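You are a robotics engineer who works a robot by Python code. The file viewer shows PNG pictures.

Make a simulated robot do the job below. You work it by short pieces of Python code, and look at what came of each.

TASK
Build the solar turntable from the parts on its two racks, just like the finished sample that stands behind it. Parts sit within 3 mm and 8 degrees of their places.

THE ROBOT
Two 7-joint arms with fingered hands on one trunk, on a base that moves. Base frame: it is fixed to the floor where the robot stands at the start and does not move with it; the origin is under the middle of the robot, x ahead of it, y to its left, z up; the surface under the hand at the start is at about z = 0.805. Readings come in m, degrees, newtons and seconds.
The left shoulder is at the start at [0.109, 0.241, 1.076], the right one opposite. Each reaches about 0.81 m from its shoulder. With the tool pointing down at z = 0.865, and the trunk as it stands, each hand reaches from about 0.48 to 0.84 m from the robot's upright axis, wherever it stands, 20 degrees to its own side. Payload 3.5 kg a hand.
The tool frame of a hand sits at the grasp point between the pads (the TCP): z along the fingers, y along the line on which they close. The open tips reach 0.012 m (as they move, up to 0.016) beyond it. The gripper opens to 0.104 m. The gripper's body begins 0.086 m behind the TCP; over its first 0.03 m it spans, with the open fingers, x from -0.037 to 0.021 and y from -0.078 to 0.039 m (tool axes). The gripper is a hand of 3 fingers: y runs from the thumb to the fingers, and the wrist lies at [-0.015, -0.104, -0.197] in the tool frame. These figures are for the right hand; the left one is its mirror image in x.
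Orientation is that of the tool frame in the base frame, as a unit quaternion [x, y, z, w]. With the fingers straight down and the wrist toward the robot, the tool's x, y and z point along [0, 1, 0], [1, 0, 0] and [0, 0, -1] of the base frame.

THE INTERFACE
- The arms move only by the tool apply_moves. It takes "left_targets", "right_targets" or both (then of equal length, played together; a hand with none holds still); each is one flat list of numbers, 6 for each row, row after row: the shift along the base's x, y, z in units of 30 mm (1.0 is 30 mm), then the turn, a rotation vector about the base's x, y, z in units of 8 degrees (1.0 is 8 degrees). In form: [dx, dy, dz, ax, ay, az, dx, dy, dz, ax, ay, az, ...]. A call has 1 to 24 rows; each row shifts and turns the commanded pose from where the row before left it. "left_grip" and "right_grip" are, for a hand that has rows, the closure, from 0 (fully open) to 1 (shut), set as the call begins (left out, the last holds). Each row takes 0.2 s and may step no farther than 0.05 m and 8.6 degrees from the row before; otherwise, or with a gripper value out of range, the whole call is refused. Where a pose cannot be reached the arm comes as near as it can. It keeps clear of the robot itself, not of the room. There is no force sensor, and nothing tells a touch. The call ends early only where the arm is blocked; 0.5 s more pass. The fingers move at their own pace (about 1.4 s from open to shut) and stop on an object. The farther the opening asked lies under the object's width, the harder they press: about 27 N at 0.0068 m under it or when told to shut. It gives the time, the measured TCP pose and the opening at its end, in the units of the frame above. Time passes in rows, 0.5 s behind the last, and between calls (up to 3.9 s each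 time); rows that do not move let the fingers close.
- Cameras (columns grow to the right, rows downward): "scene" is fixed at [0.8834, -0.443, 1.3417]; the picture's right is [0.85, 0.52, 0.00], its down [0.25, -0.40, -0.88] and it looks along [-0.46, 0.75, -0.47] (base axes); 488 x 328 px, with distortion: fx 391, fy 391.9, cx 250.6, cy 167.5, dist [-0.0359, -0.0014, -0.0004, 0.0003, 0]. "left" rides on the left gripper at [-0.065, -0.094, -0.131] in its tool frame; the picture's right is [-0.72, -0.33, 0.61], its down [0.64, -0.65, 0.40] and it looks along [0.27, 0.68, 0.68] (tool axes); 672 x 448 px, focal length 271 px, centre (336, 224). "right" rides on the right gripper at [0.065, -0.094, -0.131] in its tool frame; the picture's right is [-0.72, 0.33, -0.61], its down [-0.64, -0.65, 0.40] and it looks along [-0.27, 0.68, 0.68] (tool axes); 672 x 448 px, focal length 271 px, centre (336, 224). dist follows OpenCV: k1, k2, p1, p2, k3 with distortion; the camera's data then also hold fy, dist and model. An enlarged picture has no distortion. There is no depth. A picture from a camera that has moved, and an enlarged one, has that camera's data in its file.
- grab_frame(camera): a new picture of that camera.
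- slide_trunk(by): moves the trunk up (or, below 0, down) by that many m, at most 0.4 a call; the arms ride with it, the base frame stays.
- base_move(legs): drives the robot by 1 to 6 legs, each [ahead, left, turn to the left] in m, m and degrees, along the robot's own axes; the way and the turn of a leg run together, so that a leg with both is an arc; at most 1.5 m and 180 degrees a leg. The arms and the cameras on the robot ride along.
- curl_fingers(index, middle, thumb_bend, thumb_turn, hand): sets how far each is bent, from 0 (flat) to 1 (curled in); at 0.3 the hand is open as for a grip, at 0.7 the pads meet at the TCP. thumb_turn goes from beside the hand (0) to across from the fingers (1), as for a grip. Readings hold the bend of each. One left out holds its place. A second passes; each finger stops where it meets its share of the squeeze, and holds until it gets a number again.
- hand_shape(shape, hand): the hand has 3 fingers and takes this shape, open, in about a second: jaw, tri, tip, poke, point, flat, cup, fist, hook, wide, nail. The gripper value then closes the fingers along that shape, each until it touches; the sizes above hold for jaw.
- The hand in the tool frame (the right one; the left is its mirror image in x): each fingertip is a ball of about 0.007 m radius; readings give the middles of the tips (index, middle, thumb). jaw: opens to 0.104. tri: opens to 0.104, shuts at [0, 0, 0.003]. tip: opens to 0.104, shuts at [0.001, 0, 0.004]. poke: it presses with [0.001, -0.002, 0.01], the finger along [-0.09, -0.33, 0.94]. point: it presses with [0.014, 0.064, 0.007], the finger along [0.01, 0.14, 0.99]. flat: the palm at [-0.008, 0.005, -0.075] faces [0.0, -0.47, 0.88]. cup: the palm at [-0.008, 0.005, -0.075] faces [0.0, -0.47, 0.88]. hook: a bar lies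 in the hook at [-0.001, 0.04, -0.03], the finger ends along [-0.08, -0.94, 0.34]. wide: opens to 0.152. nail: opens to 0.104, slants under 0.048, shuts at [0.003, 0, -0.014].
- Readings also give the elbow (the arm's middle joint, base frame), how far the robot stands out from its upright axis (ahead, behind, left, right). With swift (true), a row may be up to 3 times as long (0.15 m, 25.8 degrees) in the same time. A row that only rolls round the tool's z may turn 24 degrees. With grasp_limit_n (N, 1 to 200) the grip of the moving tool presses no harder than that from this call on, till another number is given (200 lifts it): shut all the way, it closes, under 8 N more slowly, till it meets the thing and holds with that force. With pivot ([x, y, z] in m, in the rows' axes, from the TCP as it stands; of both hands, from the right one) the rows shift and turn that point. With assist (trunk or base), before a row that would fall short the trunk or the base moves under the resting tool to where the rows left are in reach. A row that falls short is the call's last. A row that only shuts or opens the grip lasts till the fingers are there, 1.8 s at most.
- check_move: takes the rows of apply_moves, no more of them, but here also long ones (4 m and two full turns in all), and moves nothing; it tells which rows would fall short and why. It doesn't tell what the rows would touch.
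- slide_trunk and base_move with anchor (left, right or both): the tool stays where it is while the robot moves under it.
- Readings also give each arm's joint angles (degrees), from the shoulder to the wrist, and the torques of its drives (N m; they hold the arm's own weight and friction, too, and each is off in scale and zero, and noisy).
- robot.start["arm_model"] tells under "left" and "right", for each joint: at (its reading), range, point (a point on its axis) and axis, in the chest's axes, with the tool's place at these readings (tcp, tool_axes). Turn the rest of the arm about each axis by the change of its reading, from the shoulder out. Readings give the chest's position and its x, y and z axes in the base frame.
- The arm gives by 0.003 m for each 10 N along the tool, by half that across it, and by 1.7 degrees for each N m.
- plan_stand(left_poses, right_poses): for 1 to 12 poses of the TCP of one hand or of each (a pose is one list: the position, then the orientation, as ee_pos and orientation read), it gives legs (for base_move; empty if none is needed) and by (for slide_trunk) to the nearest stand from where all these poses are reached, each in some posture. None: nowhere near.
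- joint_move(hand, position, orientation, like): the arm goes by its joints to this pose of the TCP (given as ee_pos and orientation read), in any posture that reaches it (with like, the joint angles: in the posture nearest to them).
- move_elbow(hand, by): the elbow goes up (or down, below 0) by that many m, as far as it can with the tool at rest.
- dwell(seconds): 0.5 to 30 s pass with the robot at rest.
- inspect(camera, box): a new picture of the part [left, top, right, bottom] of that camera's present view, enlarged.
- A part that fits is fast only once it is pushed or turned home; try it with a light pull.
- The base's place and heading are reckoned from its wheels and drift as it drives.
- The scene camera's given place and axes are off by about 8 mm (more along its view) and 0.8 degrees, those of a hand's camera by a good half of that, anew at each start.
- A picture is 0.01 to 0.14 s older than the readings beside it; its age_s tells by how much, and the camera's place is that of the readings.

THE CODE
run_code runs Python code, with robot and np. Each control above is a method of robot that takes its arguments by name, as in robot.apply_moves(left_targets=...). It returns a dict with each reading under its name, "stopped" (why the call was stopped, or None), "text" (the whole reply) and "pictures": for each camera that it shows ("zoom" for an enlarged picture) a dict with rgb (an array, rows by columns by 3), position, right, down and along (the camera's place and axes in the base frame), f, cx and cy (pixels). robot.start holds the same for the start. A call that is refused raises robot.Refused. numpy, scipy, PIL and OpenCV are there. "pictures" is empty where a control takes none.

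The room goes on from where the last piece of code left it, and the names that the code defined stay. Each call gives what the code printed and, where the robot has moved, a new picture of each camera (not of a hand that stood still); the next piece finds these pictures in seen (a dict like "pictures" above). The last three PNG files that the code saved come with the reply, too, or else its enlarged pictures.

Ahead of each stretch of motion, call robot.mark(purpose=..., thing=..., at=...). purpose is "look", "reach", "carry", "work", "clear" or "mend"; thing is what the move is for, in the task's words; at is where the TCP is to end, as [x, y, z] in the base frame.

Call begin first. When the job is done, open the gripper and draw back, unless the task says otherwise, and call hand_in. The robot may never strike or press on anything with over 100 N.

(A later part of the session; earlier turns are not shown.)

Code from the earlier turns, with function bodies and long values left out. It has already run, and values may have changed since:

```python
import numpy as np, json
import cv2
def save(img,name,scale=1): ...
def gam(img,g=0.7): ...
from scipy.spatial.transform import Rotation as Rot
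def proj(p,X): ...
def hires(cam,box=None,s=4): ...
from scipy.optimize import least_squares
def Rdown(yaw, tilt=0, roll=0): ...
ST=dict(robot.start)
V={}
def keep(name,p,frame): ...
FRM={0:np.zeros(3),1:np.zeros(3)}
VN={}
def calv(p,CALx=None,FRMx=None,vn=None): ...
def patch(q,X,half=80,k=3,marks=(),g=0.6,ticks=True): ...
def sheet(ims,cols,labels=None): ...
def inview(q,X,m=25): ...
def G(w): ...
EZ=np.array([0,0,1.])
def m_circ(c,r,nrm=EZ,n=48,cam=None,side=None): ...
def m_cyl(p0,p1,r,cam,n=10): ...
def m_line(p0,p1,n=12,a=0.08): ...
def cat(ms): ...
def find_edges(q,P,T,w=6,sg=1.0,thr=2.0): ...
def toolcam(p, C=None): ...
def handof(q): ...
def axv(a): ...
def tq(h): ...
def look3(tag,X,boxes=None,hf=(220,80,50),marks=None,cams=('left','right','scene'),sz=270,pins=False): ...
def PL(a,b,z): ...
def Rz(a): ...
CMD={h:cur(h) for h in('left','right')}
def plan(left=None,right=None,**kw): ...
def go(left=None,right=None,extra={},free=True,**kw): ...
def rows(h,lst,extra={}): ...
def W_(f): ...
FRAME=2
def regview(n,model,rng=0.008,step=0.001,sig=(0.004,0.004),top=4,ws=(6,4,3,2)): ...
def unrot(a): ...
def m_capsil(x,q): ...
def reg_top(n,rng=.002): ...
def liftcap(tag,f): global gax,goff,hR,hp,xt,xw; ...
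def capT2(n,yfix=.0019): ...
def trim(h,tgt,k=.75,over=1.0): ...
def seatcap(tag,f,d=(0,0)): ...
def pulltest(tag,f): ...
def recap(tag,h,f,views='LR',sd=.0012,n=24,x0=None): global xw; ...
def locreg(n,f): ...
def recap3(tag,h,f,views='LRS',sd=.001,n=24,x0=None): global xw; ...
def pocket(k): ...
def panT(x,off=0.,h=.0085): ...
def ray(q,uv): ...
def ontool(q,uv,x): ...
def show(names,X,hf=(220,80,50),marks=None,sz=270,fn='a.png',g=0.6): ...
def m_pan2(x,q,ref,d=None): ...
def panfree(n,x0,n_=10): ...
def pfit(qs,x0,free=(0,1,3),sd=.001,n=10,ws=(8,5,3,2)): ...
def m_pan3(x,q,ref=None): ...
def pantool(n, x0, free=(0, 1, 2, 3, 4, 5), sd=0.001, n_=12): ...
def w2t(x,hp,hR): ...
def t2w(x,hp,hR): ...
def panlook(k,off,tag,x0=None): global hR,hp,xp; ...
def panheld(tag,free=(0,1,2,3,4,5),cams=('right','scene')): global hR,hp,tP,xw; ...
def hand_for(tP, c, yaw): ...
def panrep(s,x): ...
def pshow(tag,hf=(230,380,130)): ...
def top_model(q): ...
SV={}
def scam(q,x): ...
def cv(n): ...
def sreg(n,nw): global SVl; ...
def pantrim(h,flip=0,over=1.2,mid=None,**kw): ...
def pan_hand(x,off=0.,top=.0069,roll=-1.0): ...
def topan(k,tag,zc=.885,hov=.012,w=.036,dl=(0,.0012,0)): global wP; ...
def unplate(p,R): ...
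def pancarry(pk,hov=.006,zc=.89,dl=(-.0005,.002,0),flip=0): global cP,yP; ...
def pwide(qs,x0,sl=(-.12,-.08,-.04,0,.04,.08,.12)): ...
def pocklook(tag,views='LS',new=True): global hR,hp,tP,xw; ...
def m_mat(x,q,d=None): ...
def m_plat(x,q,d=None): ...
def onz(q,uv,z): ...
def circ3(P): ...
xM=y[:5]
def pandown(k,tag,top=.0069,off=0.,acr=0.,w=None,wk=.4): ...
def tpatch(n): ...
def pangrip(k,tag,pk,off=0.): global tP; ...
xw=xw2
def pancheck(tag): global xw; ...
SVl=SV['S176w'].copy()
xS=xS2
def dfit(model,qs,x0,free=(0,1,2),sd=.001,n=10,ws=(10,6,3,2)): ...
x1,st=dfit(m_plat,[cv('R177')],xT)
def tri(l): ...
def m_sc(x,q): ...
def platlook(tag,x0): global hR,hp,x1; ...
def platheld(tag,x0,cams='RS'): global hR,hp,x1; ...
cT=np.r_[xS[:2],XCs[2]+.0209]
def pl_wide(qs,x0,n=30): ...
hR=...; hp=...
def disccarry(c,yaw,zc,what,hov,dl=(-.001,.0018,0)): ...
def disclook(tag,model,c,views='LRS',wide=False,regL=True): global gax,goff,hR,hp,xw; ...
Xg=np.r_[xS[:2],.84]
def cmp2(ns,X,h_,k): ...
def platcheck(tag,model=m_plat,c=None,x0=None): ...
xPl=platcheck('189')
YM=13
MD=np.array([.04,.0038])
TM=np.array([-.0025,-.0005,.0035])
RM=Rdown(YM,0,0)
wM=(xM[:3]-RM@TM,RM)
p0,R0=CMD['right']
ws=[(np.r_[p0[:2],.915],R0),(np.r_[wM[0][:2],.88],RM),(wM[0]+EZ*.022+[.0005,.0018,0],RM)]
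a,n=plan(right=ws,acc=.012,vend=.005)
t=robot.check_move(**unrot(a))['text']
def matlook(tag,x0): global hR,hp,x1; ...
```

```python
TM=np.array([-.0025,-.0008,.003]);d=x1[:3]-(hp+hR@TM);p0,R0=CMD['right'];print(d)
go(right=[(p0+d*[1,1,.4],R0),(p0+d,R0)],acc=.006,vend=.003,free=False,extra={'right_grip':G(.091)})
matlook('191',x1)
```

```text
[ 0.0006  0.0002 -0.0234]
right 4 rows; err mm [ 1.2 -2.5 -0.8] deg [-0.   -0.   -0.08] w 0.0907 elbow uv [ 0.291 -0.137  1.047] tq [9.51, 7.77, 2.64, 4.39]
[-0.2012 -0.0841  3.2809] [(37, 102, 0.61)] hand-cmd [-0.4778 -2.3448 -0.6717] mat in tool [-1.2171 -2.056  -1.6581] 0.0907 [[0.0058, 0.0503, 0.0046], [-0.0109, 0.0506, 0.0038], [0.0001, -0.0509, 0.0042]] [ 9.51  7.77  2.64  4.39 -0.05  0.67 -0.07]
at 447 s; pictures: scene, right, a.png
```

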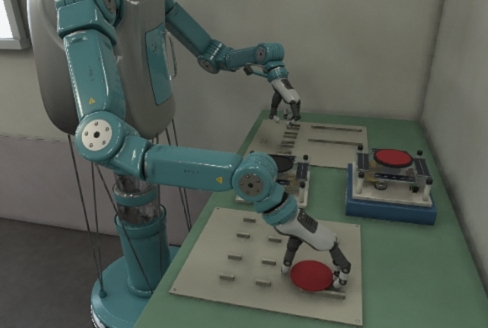

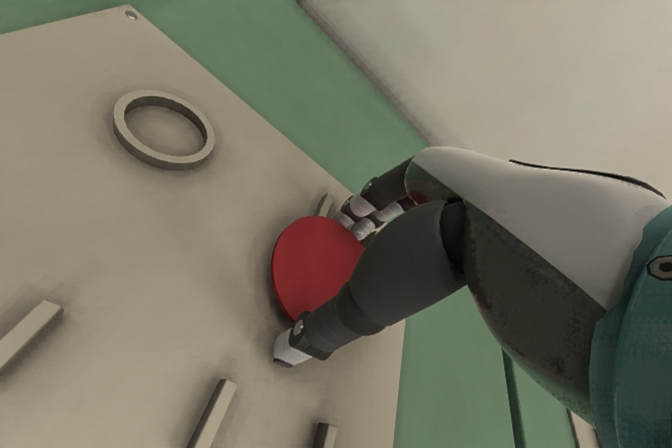

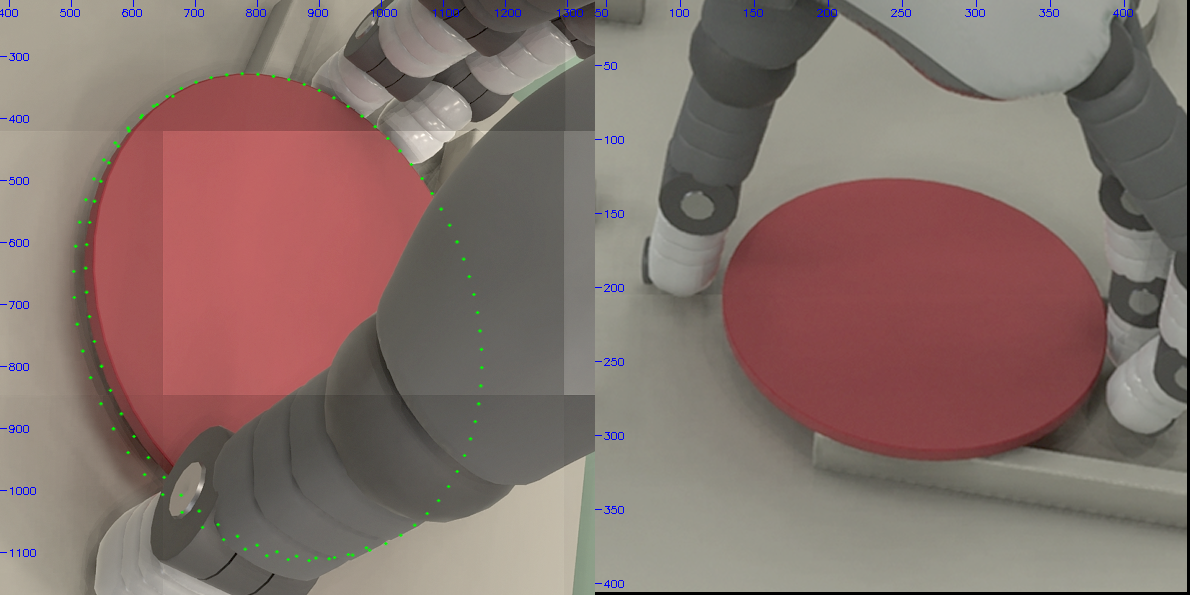

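```python
def red(q):
    a=q['rgb'].astype(float);r=(a[...,0]-a[...,1])/(a[...,0]+a[...,1]+8);r=np.clip(r/.3,0,1)*200
    return dict(q,rgb=np.repeat(r[...,None],3,2).astype(np.uint8))
def m_matsil(x,q):
    r,t=MD;c=x[:3];a=axv(x[3:5]);cam=q['position']
    return cat([m_circ(c,r,a,100,cam,'far'),m_circ(c-a*t,r,a,100,cam,'near')])
for n in('R190','R191'):
    y,st=dfit(m_matsil,[red(cv(n))],xM,sd=.001,n=10,ws=(20,10,5,3,2));hp,hR=handof(cv(n));print(n,(y-xM)[:3]*1000,st,'mat in tool',hR.T@(y[:3]-hp)*1000)
ys,st=dfit(m_matsil,[red(cv('S191'))],xM,sd=.001,n=6);print((ys-xM)[:3]*1000,st)
save(sheet([patch(cv('R191'),y[:3],480,.62,[(m_mat(y,cv('R191'))[0],(0,255,0))]),patch(red(cv('R191')),y[:3],480,.62)],2),'a.png')
```

```text
R190 [-1.0613  0.6765  0.0288] [(85, 100, 0.55)] mat in tool [-2.3908 -0.2559 26.1744]
R191 [ 2.792   0.0536 -0.1814] [(60, 100, 0.6)] mat in tool [-2.6297  1.6586  1.6489]
[ 3.5585  2.3841 -2.0822] [(98, 100, 0.37)]
at 447 s; pictures: a.png
```

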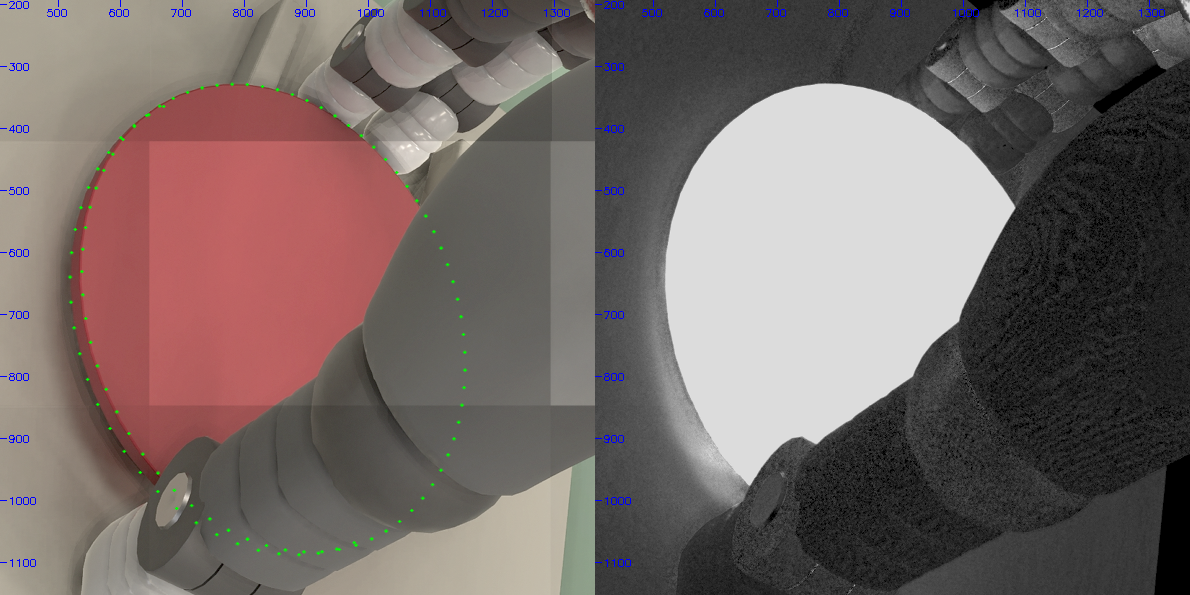

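```python
d=Rz(YM)@[.0022,0,.0015]
rows('right',[tuple(d)])
def matlook(tag,x0,free=(0,1,2)):
    global x1,hp,hR
    look3(tag,x0[:3],boxes={'right':(140,110),'scene':(40,34)},cams=('right','scene'))
    x1,st=dfit(m_matsil,[red(cv('R'+tag))],x0,free,sd=.001,n=10,ws=(20,10,5,3,2));hp,hR=handof(cv('R'+tag));print((x1-x0)[:3]*1000,np.degrees(x1[3:]),st,'hand-cmd',(hp-CMD['right'][0])*1000,'mat in tool',hR.T@(x1[:3]-hp)*1000,ST['right_width'],ST['right_fingertips'],tq('right'))
    ys,st=dfit(m_matsil,[red(cv('S'+tag))],x1,(0,1,3,4),sd=.001,n=6,ws=(10,5,3,2));print('scene',ys[:3],np.degrees(ys[3:]),st)
    save(sheet([patch(cv('R'+tag),x0[:3],480,.62,[(m_mat(x1,cv('R'+tag))[0],(0,255,0))]),patch(cv('S'+tag),x0[:3],200,1.48)],2),'a.png');return ys
ys=matlook('192',y)
m=hR.T@(x1[:3]-hp)
if abs(m[2]-.003)<.0012 and abs(m[1]+.0008)<.002:
    rows('right',[(0,0,0)],extra={'right_grip':1.0,'grasp_limit_n':8})
    ys=matlook('193',x1)
```

```text
[ 1.0009  0.9546 -1.3822] [0. 0.] [(65, 100, 0.51)] hand-cmd [-1.2279 -1.208  -1.489 ] mat in tool [-3.2005  1.1298  3.7101] 0.0927 [[0.0055, 0.0524, 0.0038], [-0.0105, 0.0513, 0.0037], [0.0001, -0.0544, 0.0025]] [ 9.73  8.19  2.54  4.06 -0.06  0.61 -0.06]
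scene [0.6893 0.0757 0.8165] [-0.0561  0.2621] [(95, 100, 0.22)]
[-1.6694 -1.3342 -0.7827] [0. 0.] [(50, 100, 0.68)] hand-cmd [-1.0662 -1.2855 -1.3471] mat in tool [-4.0165 -0.9376  4.6349] 0.0738 [[0.0058, 0.0414, 0.0037], [-0.0101, 0.0422, 0.0036], [0.0003, -0.0474, 0.003]] [ 9.37  8.09  2.62  4.1  -0.02  0.65 -0.09]
scene [0.687  0.0755 0.8157] [-0.3746  0.3597] [(91, 100, 0.34)]
at 449 s; pictures: scene, right, a.png
```

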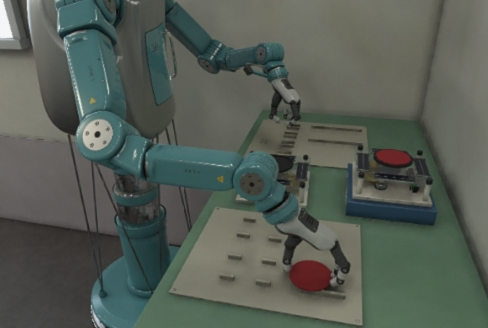

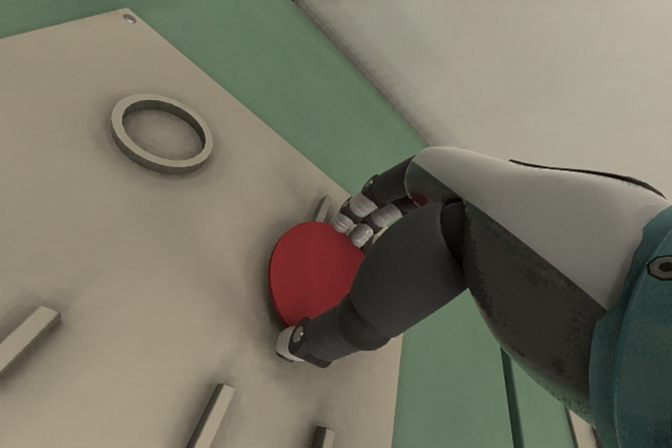

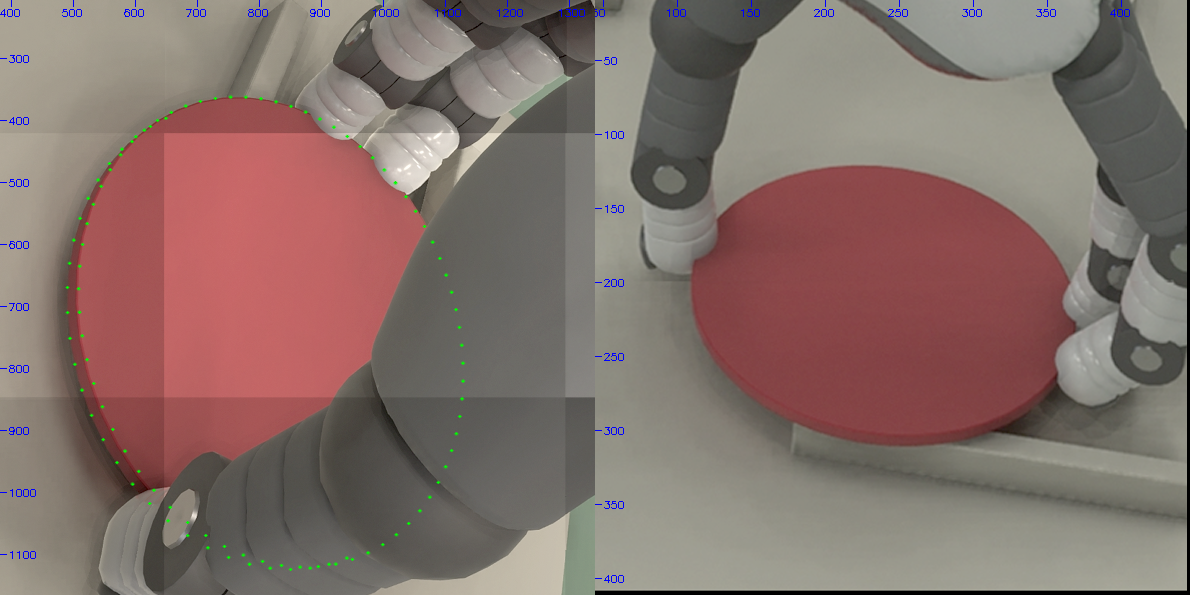

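```python
cM=np.r_[xPl[:2],xPl[2]+.001]
robot.mark(purpose='carry',thing='red mat',at=list(map(float,cM)))
rows('right',[(0,0,.002),(0,0,.003),(0,0,.002)])
x0=x1.copy();x0[2]+=.007;ys=matlook('194',x0,(0,1,2,3,4))
g=[cv2.cvtColor(patch(toolcam(V['R'+t_]),np.array([0,0,0.]),440,.66,ticks=False),cv2.COLOR_RGB2GRAY) for t_ in('193','194')]
save(np.stack([g[0],g[1],g[1]],2),'b.png')
```

```text
[ 2.952  -0.4037 -2.0981] [-1.3996 -1.0564] [(57, 100, 0.5)] hand-cmd [ 0.4204 -1.5346 -0.3287] mat in tool [-4.4789  0.4521  7.7601] 0.0749 [[0.0058, 0.0414, 0.0037], [-0.0101, 0.0422, 0.0036], [0.0003, -0.0474, 0.003]] [ 8.91  8.74  3.04  4.37 -0.1   0.61 -0.03]
scene [0.689  0.0753 0.8206] [1.3143 0.0988] [(60, 100, 0.55)]
at 450 s; pictures: scene, right, a.png, b.png
```

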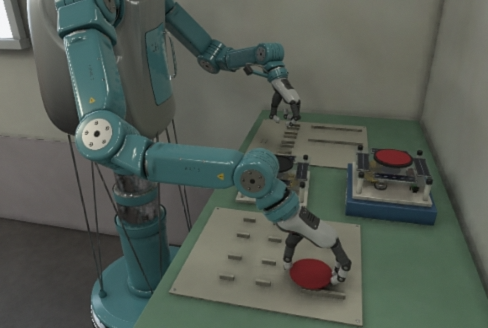

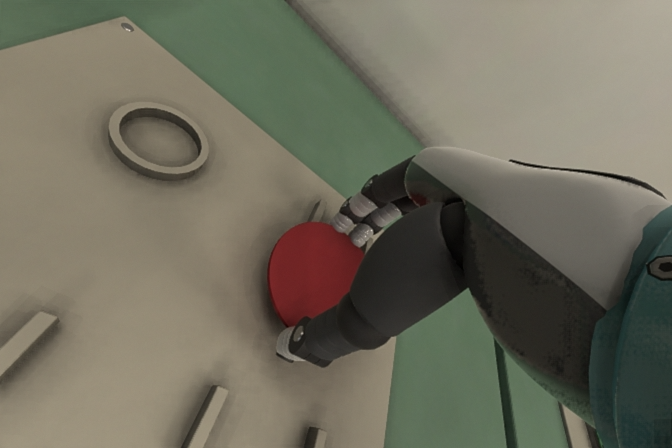

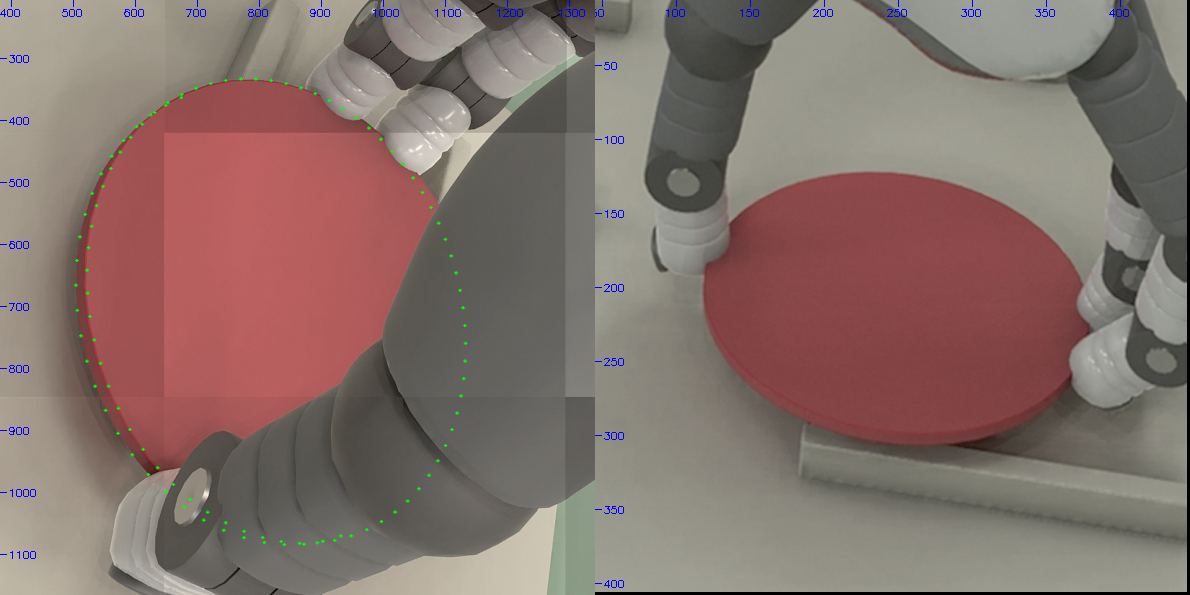

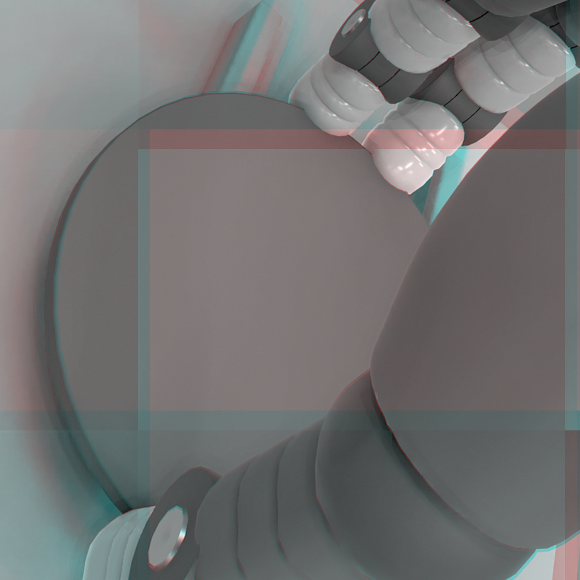

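```python
hp,hR=handof(cv('R193'));goff=np.array([-.0038,-.0012,.0042]);gax=hR.T@EZ
def matover(tag,wide=True):
    global hp,hR,xw,goff,gax,xPl
    look3(tag,cM+EZ*.004,boxes={'right':(150,130),'scene':(40,34),'left':(84,74)})
    keep('L'+tag+'w',hires('left',[330,20,620,260],5),FRAME);reg_top('L'+tag+'w',.002);VN['L'+tag]=VN['L'+tag+'w']
    keep('S'+tag+'w',hires('scene',[225,140,320,215],6),FRAME);sreg('S'+tag,'S'+tag+'w')
    keep('R'+tag+'w',hires('right',[0,60,420,448],3),FRAME);regview('R'+tag+'w',top_model,rng=.003,sig=(.0004,.0015));VN['R'+tag]=VN['R'+tag+'w']
    hp,hR=handof(cv('R'+tag));a=hR@gax;x0=np.r_[hp+hR@goff,a[:2]/a[2]]
    print('by hand',((x0[:3]-cM)*1000).round(2),np.degrees(x0[3:]).round(1),'hand-cmd',((hp-CMD['right'][0])*1000).round(1),ST['right_width'],tq('right'))
    qs=[cv(v+tag) for v in 'LS']
    y,st=dfit(m_matsil,[red(q) for q in qs],x0,(0,1,2,3,4),sd=.001,n=8,ws=(20,10,5,3,2));print('sil',((y[:3]-cM)*1000).round(2),np.degrees(y[3:]).round(2),st)
    xw,st=dfit(m_mat,qs,y,(0,1,2,3,4),sd=.0002,n=4,ws=(4,3,2));print('edges',((xw[:3]-cM)*1000).round(2),np.degrees(xw[3:]).round(2),st)
    md=lambda x,q:cat([m_circ(x[:3],.046,axv(x[3:]),60,q['position'],'near'),m_circ(x[:3]-axv(x[3:])*.006,.046,axv(x[3:]),60,q['position'],'near'),m_circ(x[:3],.0406,axv(x[3:]),60,q['position'],'near')])
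    z,st=dfit(md,qs,xPl,(0,1),sd=.0003,n=4,ws=(4,3,2));print('platter now',((z[:3]-cM)*1000).round(2),st)
    xw=y;no,na=hR.T@(xw[:3]-hp),hR.T@axv(xw[3:]);print('in hand',(no*1000).round(1),'change',((no-goff)*1000).round(1),np.degrees(na-gax).round(1));goff,gax=no,na
    save(sheet([patch(cv(v+tag),cM+EZ*.004,h_,290/h_,[(m_mat(xw,cv(v+tag))[0],(0,255,0)),(md(xPl,cv(v+tag))[0],(0,0,255))],g=.5) for v,h_ in zip('LRS',(400,520,140))],3),'a.png')
if disccarry(cM,40,.905,'red mat',.0095,dl=(-.0005,.0018,0)): matover('195')
```

```text
16 [40.  0. -0.] every row is in reach
right 16 rows; err mm [ 0.2 -1.3 -0.4] deg [ 0.01  0.29 -0.4 ] w 0.0722 elbow uv [ 0.274 -0.064  0.996] tq [8.2, 2.84, 2.16, 5.24]
L195w pose fix mm [ 1.2 -1.2  1.4] deg [0.02 0.3  0.11] inl 203 / 381 0.5
S195w mm [-0.57 -1.25] deg 0.92 373 592 0.5
R195w pose fix mm [ 0.4 -2.6 -0.1] deg [0.13 0.   0.33] inl 157 / 249 0.49
by hand [-1.36 -1.52  9.27] [ 0.1 -0.2] hand-cmd [-0.4 -3.8 -0.2] 0.0722 [ 8.2   2.84  2.16  5.24 -0.23  0.7  -0.08]
sil [-0.71 -0.77  9.96] [-0.75  0.32] [(74, 100, 0.47), (86, 100, 0.52)]
edges [-1.03 -0.39 10.18] [-0.77  0.4 ] [(46, 102, 0.52), (74, 102, 0.66)]
platter now [-0.3 -0.  -1. ] [(12, 90, 0.63), (66, 90, 0.28)]
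in hand [-3.6 -0.2  3.5] change [ 0.2  1.  -0.7] [ 0.9 -0.3  0. ]
at 454 s; pictures: scene, right, a.png
```

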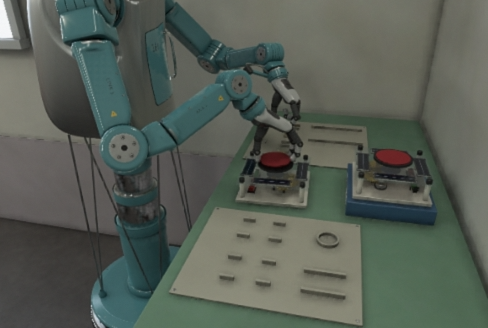

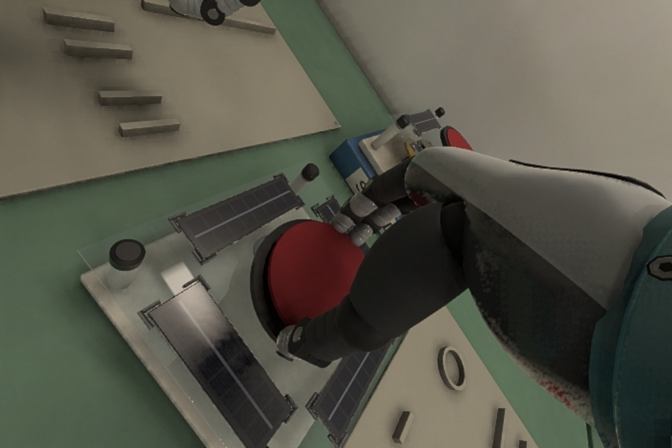

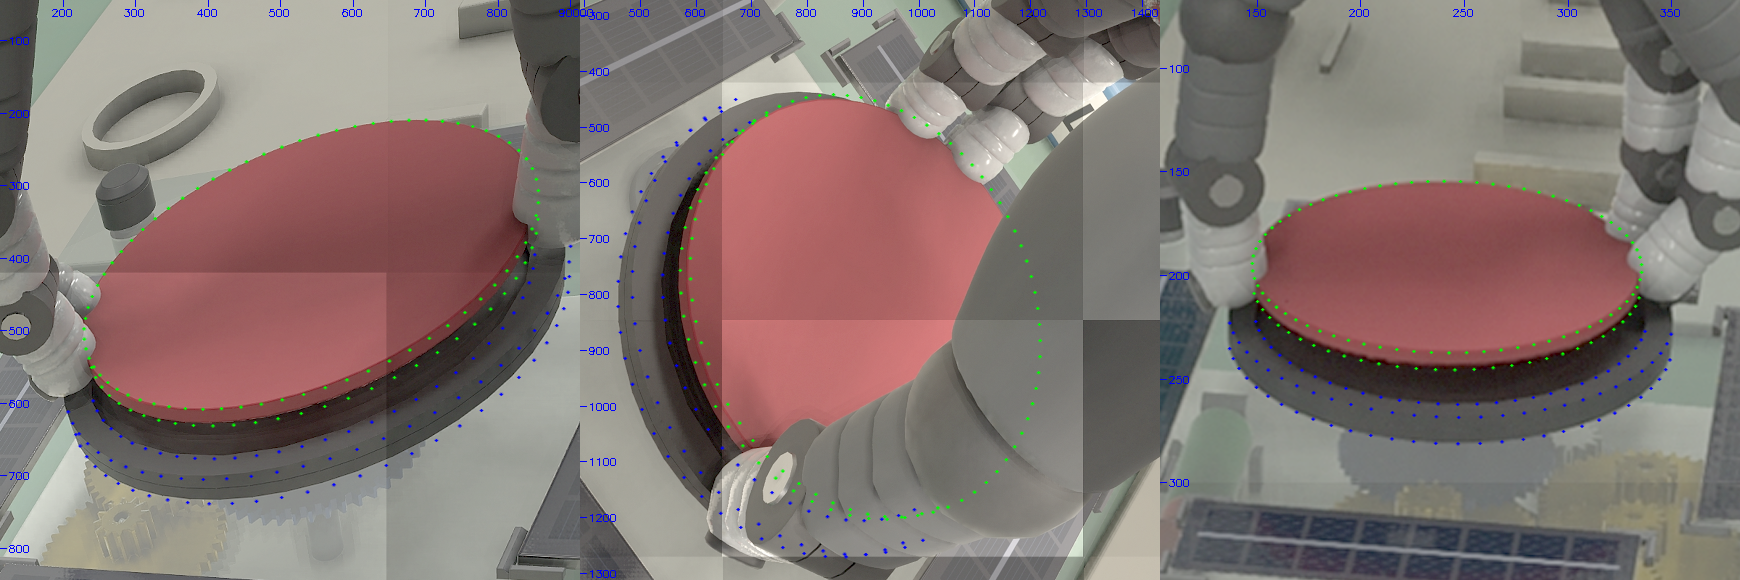

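```python
def placed_panels(q):
    ms=[]
    for k in('near','far','left','right'):
        c,y=pocket(k);R=Rz(y)
        if inview(q,c,-80): ms+=[m_line(c+EZ*.003+R@[sg*.0007,-.041,0],c+EZ*.003+R@[sg*.0007,.041,0],14) for sg in(1,-1)]
    return ms
def capsm(q):
    cam=q['position'];ms=[]
    for f in('P1','P2','P3','P4'):
        if inview(q,W_(f),-20): ms+=[m_capsil(np.r_[W_(f)+EZ*.0033,0,0],q),m_cyl(W_(f)-EZ*.035,W_(f)-EZ*.003,.006,cam,12),m_circ(W_(f)+EZ*.0138,.005,EZ,24,cam,'near')]
    return cat(ms)
for n in('L188w','L189w','L195w'):
    old=VN[n].copy();regview(n,capsm,rng=.003,sig=(.002,.002));print(V[n]['position'],V[n]['along'])
ims=[]
for n,h_ in(('L195w',620),('S195w',230)):
    q=cv(n);ims.append(patch(q,PL(0,0,.85),h_,300/h_,[(top_model(q)[0],(255,0,0))]))
ims.append(cmp2(['S188w','S195w'],PL(0,0,.85),230,300/230))
g=[cv2.cvtColor(V[n]['rgb'],cv2.COLOR_RGB2GRAY) for n in('S188w','S195w')];save(np.stack([g[0],g[1],g[1]],2),'c.png',2)
save(sheet(ims[:2],2),'b.png')
```

```text
L188w pose fix mm [-0.9 -1.1 -0.2] deg [-0.12 -0.04  0.55] inl 255 / 335 0.42
[0.2937 0.5054 1.0378] [ 0.6916 -0.0269 -0.7218]
L189w pose fix mm [-1.2 -1.3 -0.1] deg [-0.1  -0.03  0.59] inl 259 / 341 0.44
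[0.2932 0.5051 1.0379] [ 0.6918 -0.0268 -0.7216]
L195w pose fix mm [-0.3 -2.   0.9] deg [0.04 0.1  0.34] inl 149 / 244 0.49
[0.2937 0.5054 1.0376] [ 0.6914 -0.027  -0.722 ]
at 454 s; pictures: c.png, b.png
```

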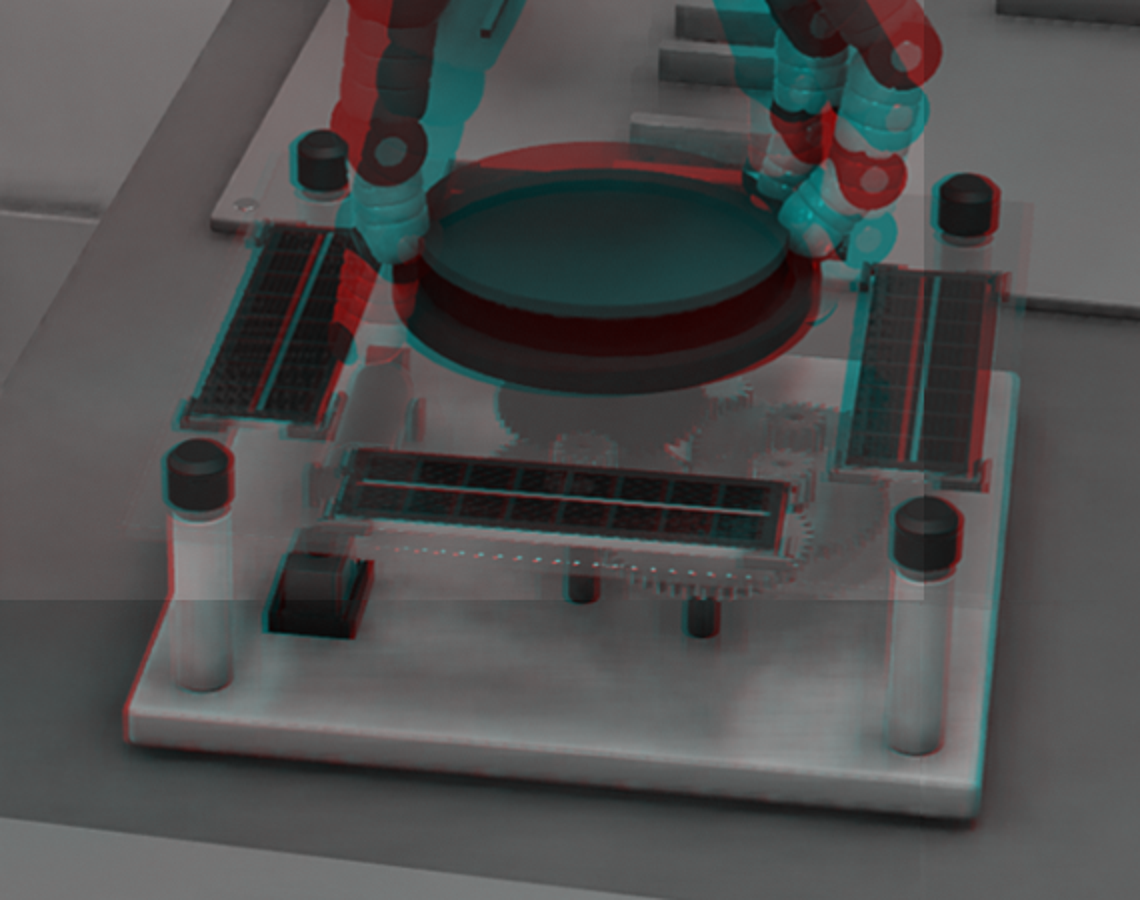

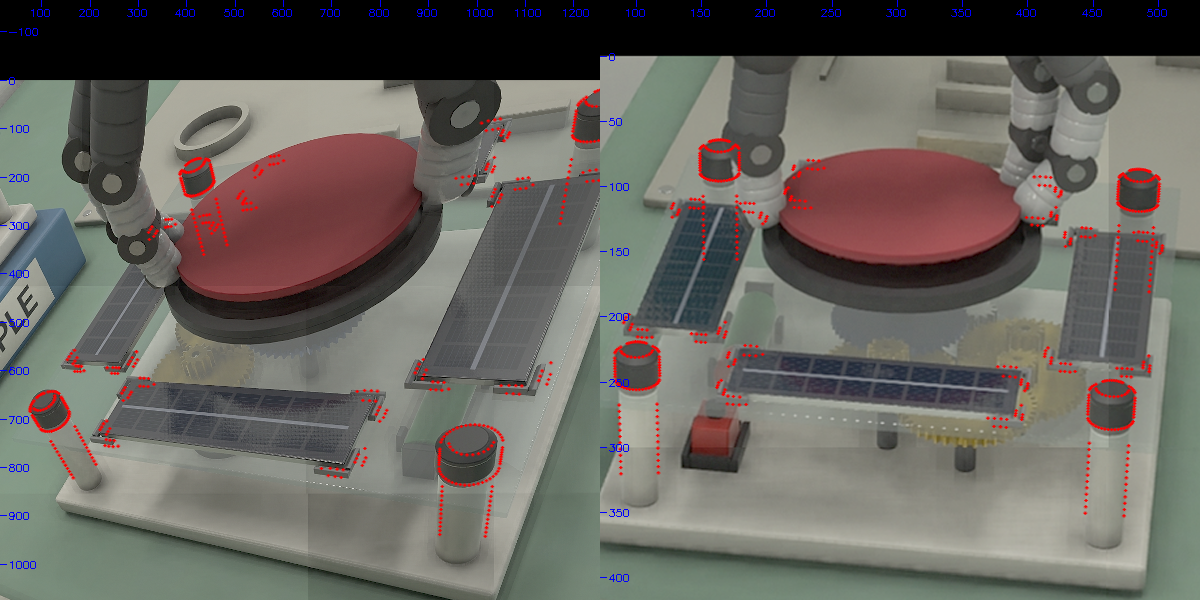

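```python
def preg(n,nw,x0,vn=None,model=top_model):
    q0=calv(V[nw],vn=vn);best=None
    for k in range(6):
        x=np.array(x0,float)+(np.random.default_rng(k).normal(size=3)*[.0006,.0006,.003] if k else 0)
        for w in(10,6,4,3,2):
            q=scam(q0,x);P,T=model(q);e,nn,wt=find_edges(q,P,T,w)
            f=lambda x:((proj(scam(q0,x),P)-e)*nn).sum(1)*wt
            x=least_squares(f,x,loss='cauchy',f_scale=max(.7,w/4),x_scale=[1e-3,1e-3,.01]).x
        r=f(x);g=(wt>.5)&(abs(r)<1)
        if best is None or g.sum()>best[0]: best=(g.sum(),x,len(g),np.sqrt((r[g]**2).mean()))
    x=best[1];print(nw,'mm',(x[:2]*1000).round(2),'deg',np.degrees(x[2]).round(2),best[0],best[2],round(best[3],2));SV[n]=SV[nw]=x
    if vn is not None: VN[n]=VN[nw]=vn
    return x
SV0=SV['S188w'].copy();VLg=VN['L188w'].copy();PL0=V['L188w']
def vl_for(n):
    # the left hand stands still: same true camera pose as in L188w, whatever its reading
    a,b=calv(PL0,vn=VLg),calv(V[n]);A=lambda q:np.stack([q['right'],q['down'],q['along']],1);Q=Rz(-np.degrees(FRM[2][2]))
    return np.r_[Q@Rot.from_matrix(A(a)@A(b).T).as_rotvec(),Q@(a['position']-b['position'])]
m_rim=lambda x,q:cat([m_circ(x[:3],.046,axv(x[3:]),60,q['position'],'near'),m_circ(x[:3]-axv(x[3:])*.006,.046,axv(x[3:]),60,q['position'],'near'),m_circ(x[:3],.0406,axv(x[3:]),60,q['position'],'near')])
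def matover(tag,new=True,x0=None):
    global xw,xPl,SVl,cM
    if new:
        look3(tag,cM+EZ*.004,boxes={'right':(150,130),'scene':(40,34),'left':(84,74)})
        keep('L'+tag+'w',hires('left',[330,20,620,260],5),FRAME);keep('S'+tag+'w',hires('scene',[225,140,320,215],6),FRAME)
    SVl=preg('S'+tag,'S'+tag+'w',SVl,model=capsm);preg('L'+tag,'L'+tag+'w',SVl-SV0,vl_for('L'+tag+'w'),model=capsm)
    qs=[cv(v+tag) for v in 'LS']
    xPl,st=dfit(m_rim,qs,xPl,(0,1,2),sd=.0005,n=8,ws=(8,4,3,2));print('platter - nominal',((xPl[:3]-cT)*1000).round(2),st);cM=xPl[:3]+EZ*.001
    y,st=dfit(m_matsil,[red(q) for q in qs],xw if x0 is None else x0,(0,1,2,3,4),sd=.001,n=8,ws=(20,10,5,3,2));print('sil',((y[:3]-cM)*1000).round(2),np.degrees(y[3:]).round(2),st)
    z,st=dfit(m_mat,qs,y,(0,1,2,3,4),sd=.0002,n=4,ws=(4,3,2));print('edges',((z[:3]-cM)*1000).round(2),np.degrees(z[3:]).round(2),st,ST['right_width'],tq('right'))
    xw=y
    save(sheet([patch(cv(v+tag),cM+EZ*.003,h_,400/h_,[(m_mat(xw,cv(v+tag))[0],(0,255,0)),(m_rim(xPl,cv(v+tag))[0],(0,0,255))],g=.5) for v,h_ in zip('LS',(390,125))],2),'a.png')
matover('195',new=False)
```

```text
S195w mm [-0.49 -1.32] deg 0.89 278 368 0.46
L195w mm [-1.36 -0.72] deg 0.25 249 368 0.47
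platter - nominal [-0.52  0.38  0.21] [(71, 90, 0.42), (66, 90, 0.25)]
sil [-0.71 -0.59  9.72] [-0.27  0.59] [(92, 100, 0.4), (90, 100, 0.51)]
edges [-1.11 -0.36  9.84] [-0.47  0.65] [(61, 102, 0.43), (67, 102, 0.43)] 0.0722 [ 8.2   2.84  2.16  5.24 -0.23  0.7  -0.08]
at 454 s; pictures: a.png
```

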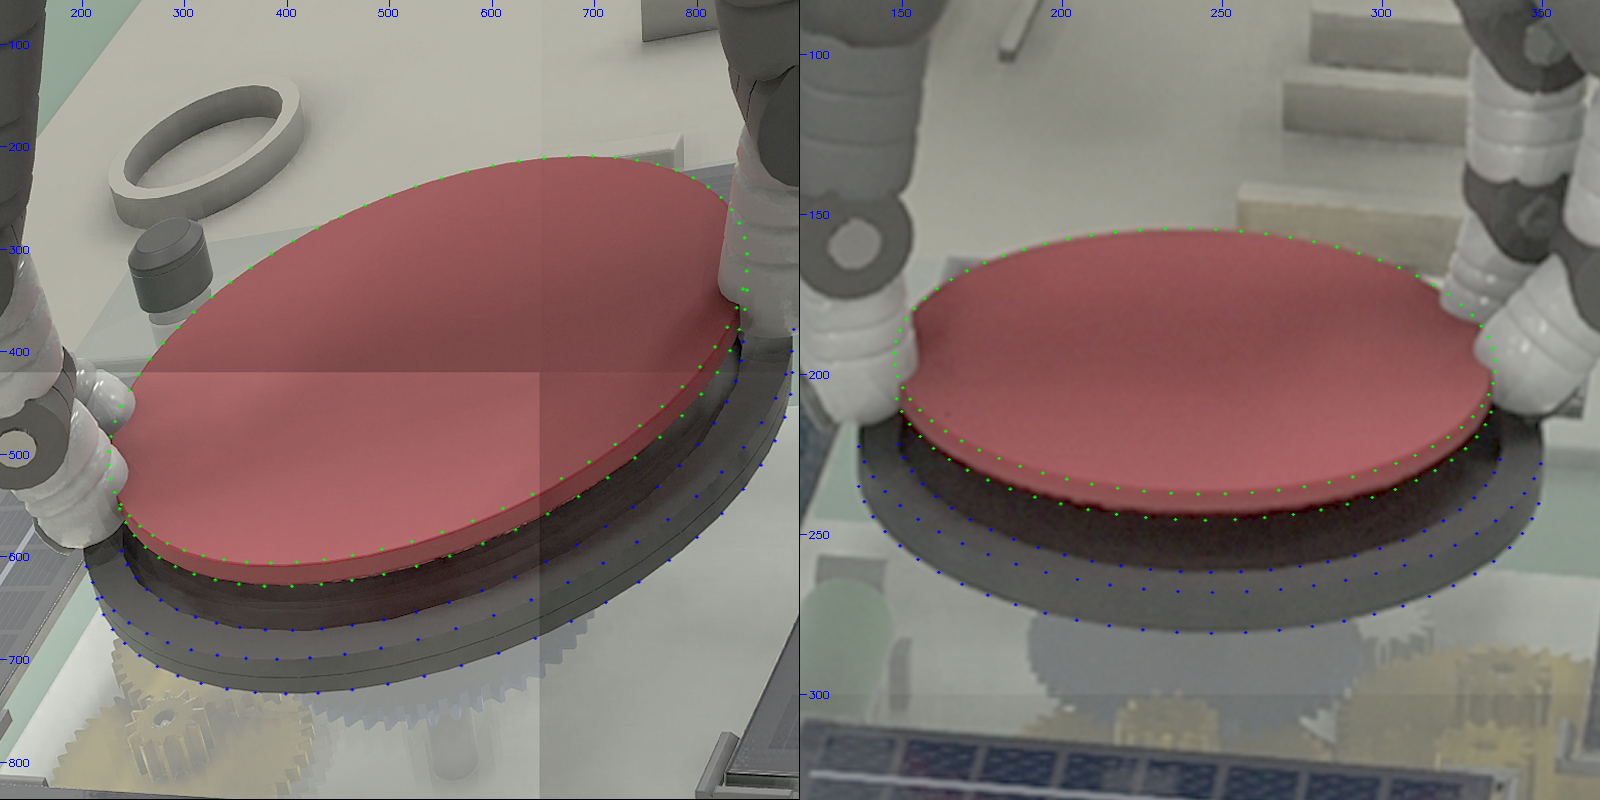

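```python
rows('right',[(.0009,.0005,-.0013),(0,0,-.0014)])
x0=xw.copy();x0[:3]+=[.0008,.0005,-.0027];matover('196',x0=x0)
```

```text
S196w mm [-0.48 -1.31] deg 0.88 281 368 0.47
L196w mm [-1.38 -0.77] deg 0.25 252 368 0.49
platter - nominal [-0.04  0.69  0.27] [(68, 90, 0.54), (67, 90, 0.28)]
sil [-0.37 -1.49  7.51] [-0.46  0.3 ] [(93, 100, 0.33), (90, 100, 0.46)]
edges [-0.66 -1.28  7.58] [-0.65  0.34] [(60, 102, 0.43), (68, 102, 0.47)] 0.0742 [ 8.86  2.06  1.94  4.68 -0.23  0.6  -0.09]
at 454 s; pictures: scene, a.png
```

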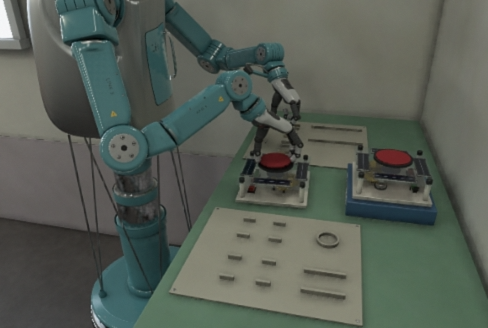

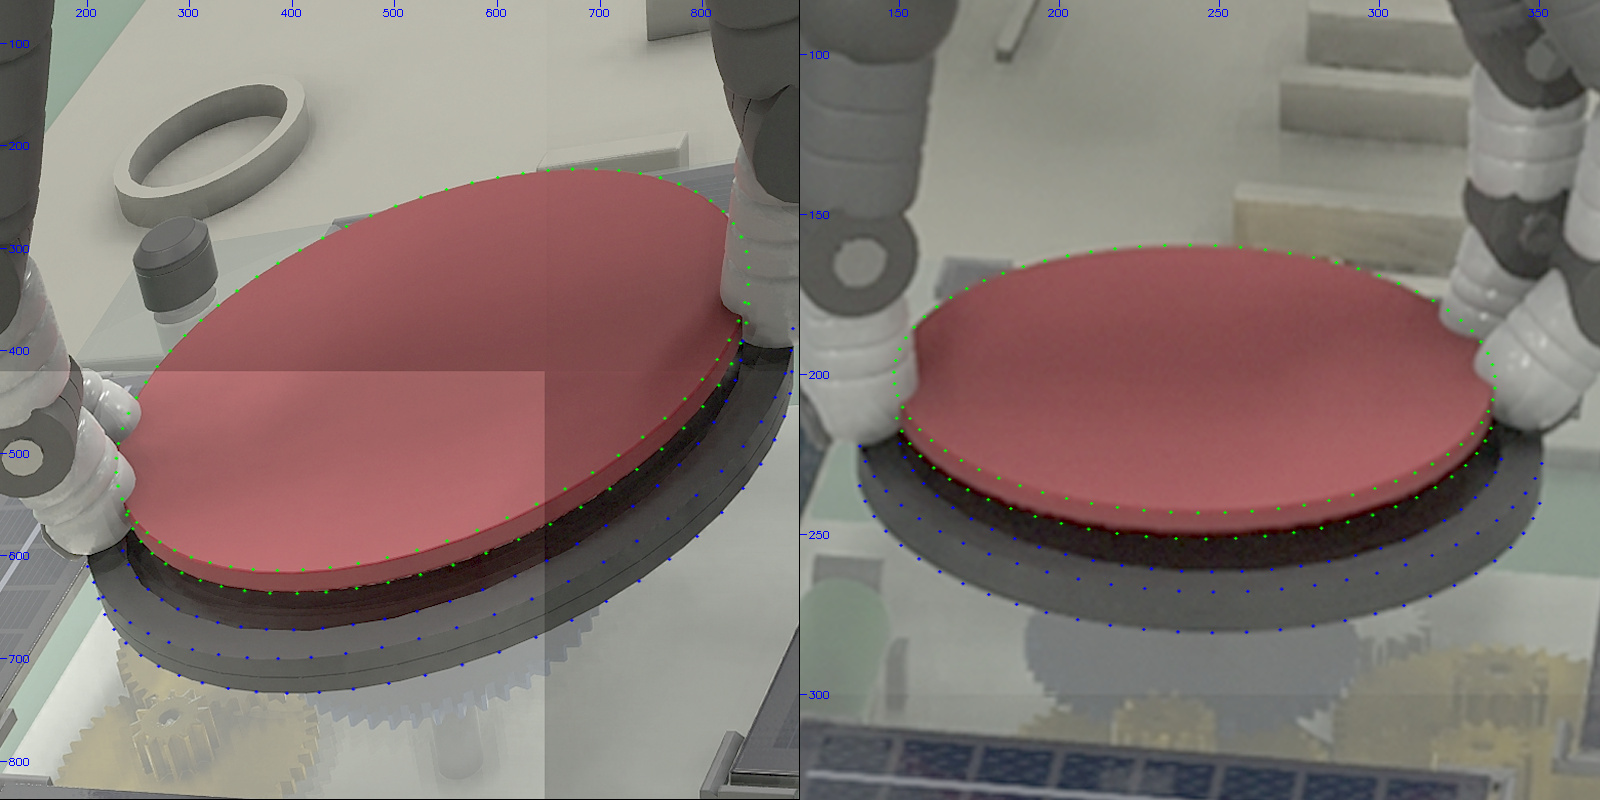

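```python
def raw2(a,b,box,k):
    l,t,r,bt=box;g=[cv2.resize(cv2.cvtColor(gam(V[n]['rgb'],.5),cv2.COLOR_RGB2GRAY)[t:bt,l:r],None,fx=k,fy=k,interpolation=cv2.INTER_CUBIC) for n in(a,b)];return np.stack([g[0],g[1],g[1]],2)
save(sheet([raw2('S195w','S196w',(180,60,430,220),3.4),raw2('L195w','L196w',(300,100,1000,560),1.2)],2),'a.png')
qs=[cv('L196'),cv('S196')]
for fr,x0 in(((0,1),np.r_[cT+[-.0005,.0004,.0002],0,0]),((0,1,2,3,4),np.r_[cT+[-.0005,.0004,.0002],0,0])):
    z,st=dfit(m_rim,qs,x0,fr,sd=.0003,n=8,ws=(5,3,2));print(((z[:3]-cT)*1000).round(2),np.degrees(z[3:]).round(2),st)
```

```text
[0.1  0.64 0.2 ] [0. 0.] [(65, 90, 0.55), (67, 90, 0.38)]
[-0.12  0.54  0.24] [0.47 0.38] [(74, 90, 0.38), (67, 90, 0.21)]
at 454 s; pictures: a.png
```

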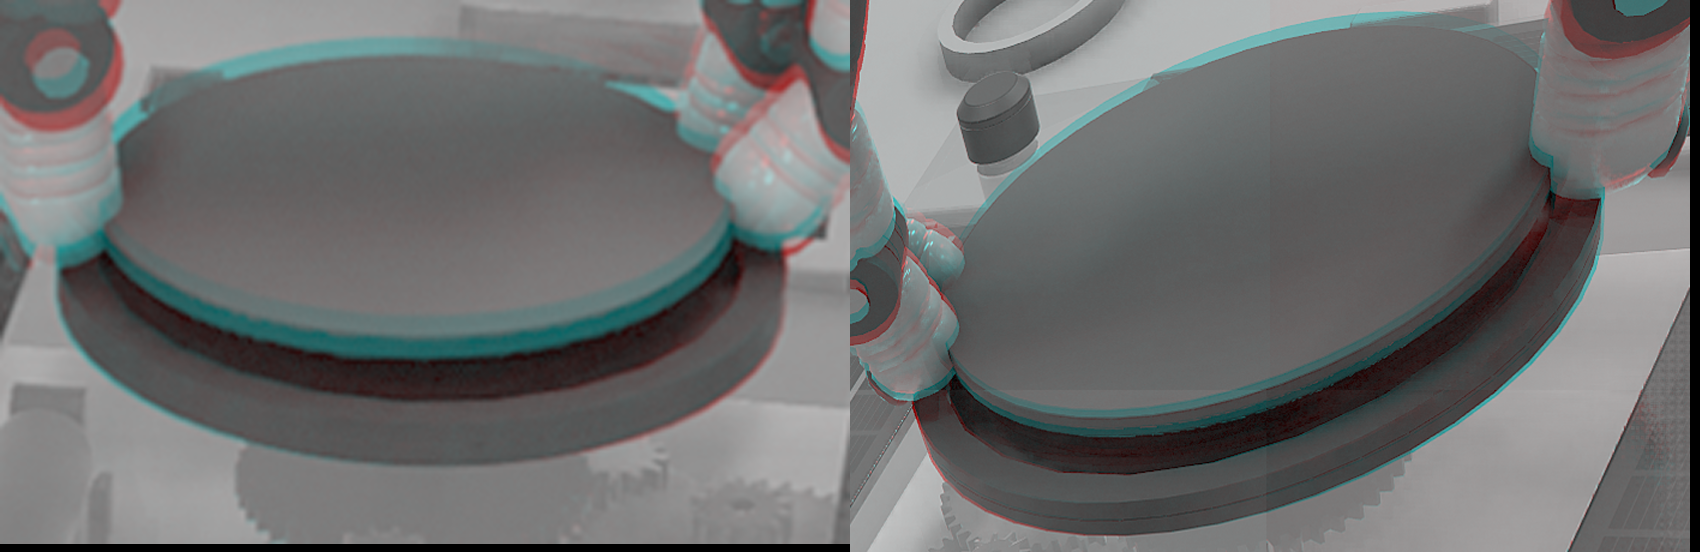

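```python
rows('right',[(.0002,.0014,.0005)])
x0=xw.copy();x0[:3]+=[.0002,.0012,.0003];matover('197',x0=x0)
def platfull(tag):
    z,st=dfit(m_rim,[cv('L'+tag),cv('S'+tag)],np.r_[cT+[-.0003,.0004,.0002],0,0],(0,1,2,3,4),sd=.0003,n=8,ws=(5,3,2));print('platter',((z[:3]-cT)*1000).round(2),np.degrees(z[3:]).round(2),st,'mat abs',((xw[:3]-cT)*1000).round(2));return z
z=platfull('197')
```

```text
S197w mm [-0.48 -1.32] deg 0.89 284 368 0.46
L197w mm [-1.37 -0.78] deg 0.25 252 368 0.49
platter - nominal [-0.84  2.89  0.44] [(43, 90, 0.58), (70, 90, 0.52)]
sil [ 0.27 -2.6   7.16] [-0.51  0.27] [(90, 100, 0.4), (91, 100, 0.5)]
edges [-0.02 -2.39  7.25] [-0.66  0.32] [(62, 102, 0.42), (67, 102, 0.44)] 0.0739 [ 8.69  2.18  1.93  4.92 -0.23  0.63 -0.07]
platter [-0.41  1.43  0.28] [-0.08  1.8 ] [(76, 90, 0.41), (72, 90, 0.22)] mat abs [-0.57  0.29  8.6 ]
at 455 s; pictures: scene, a.png
```

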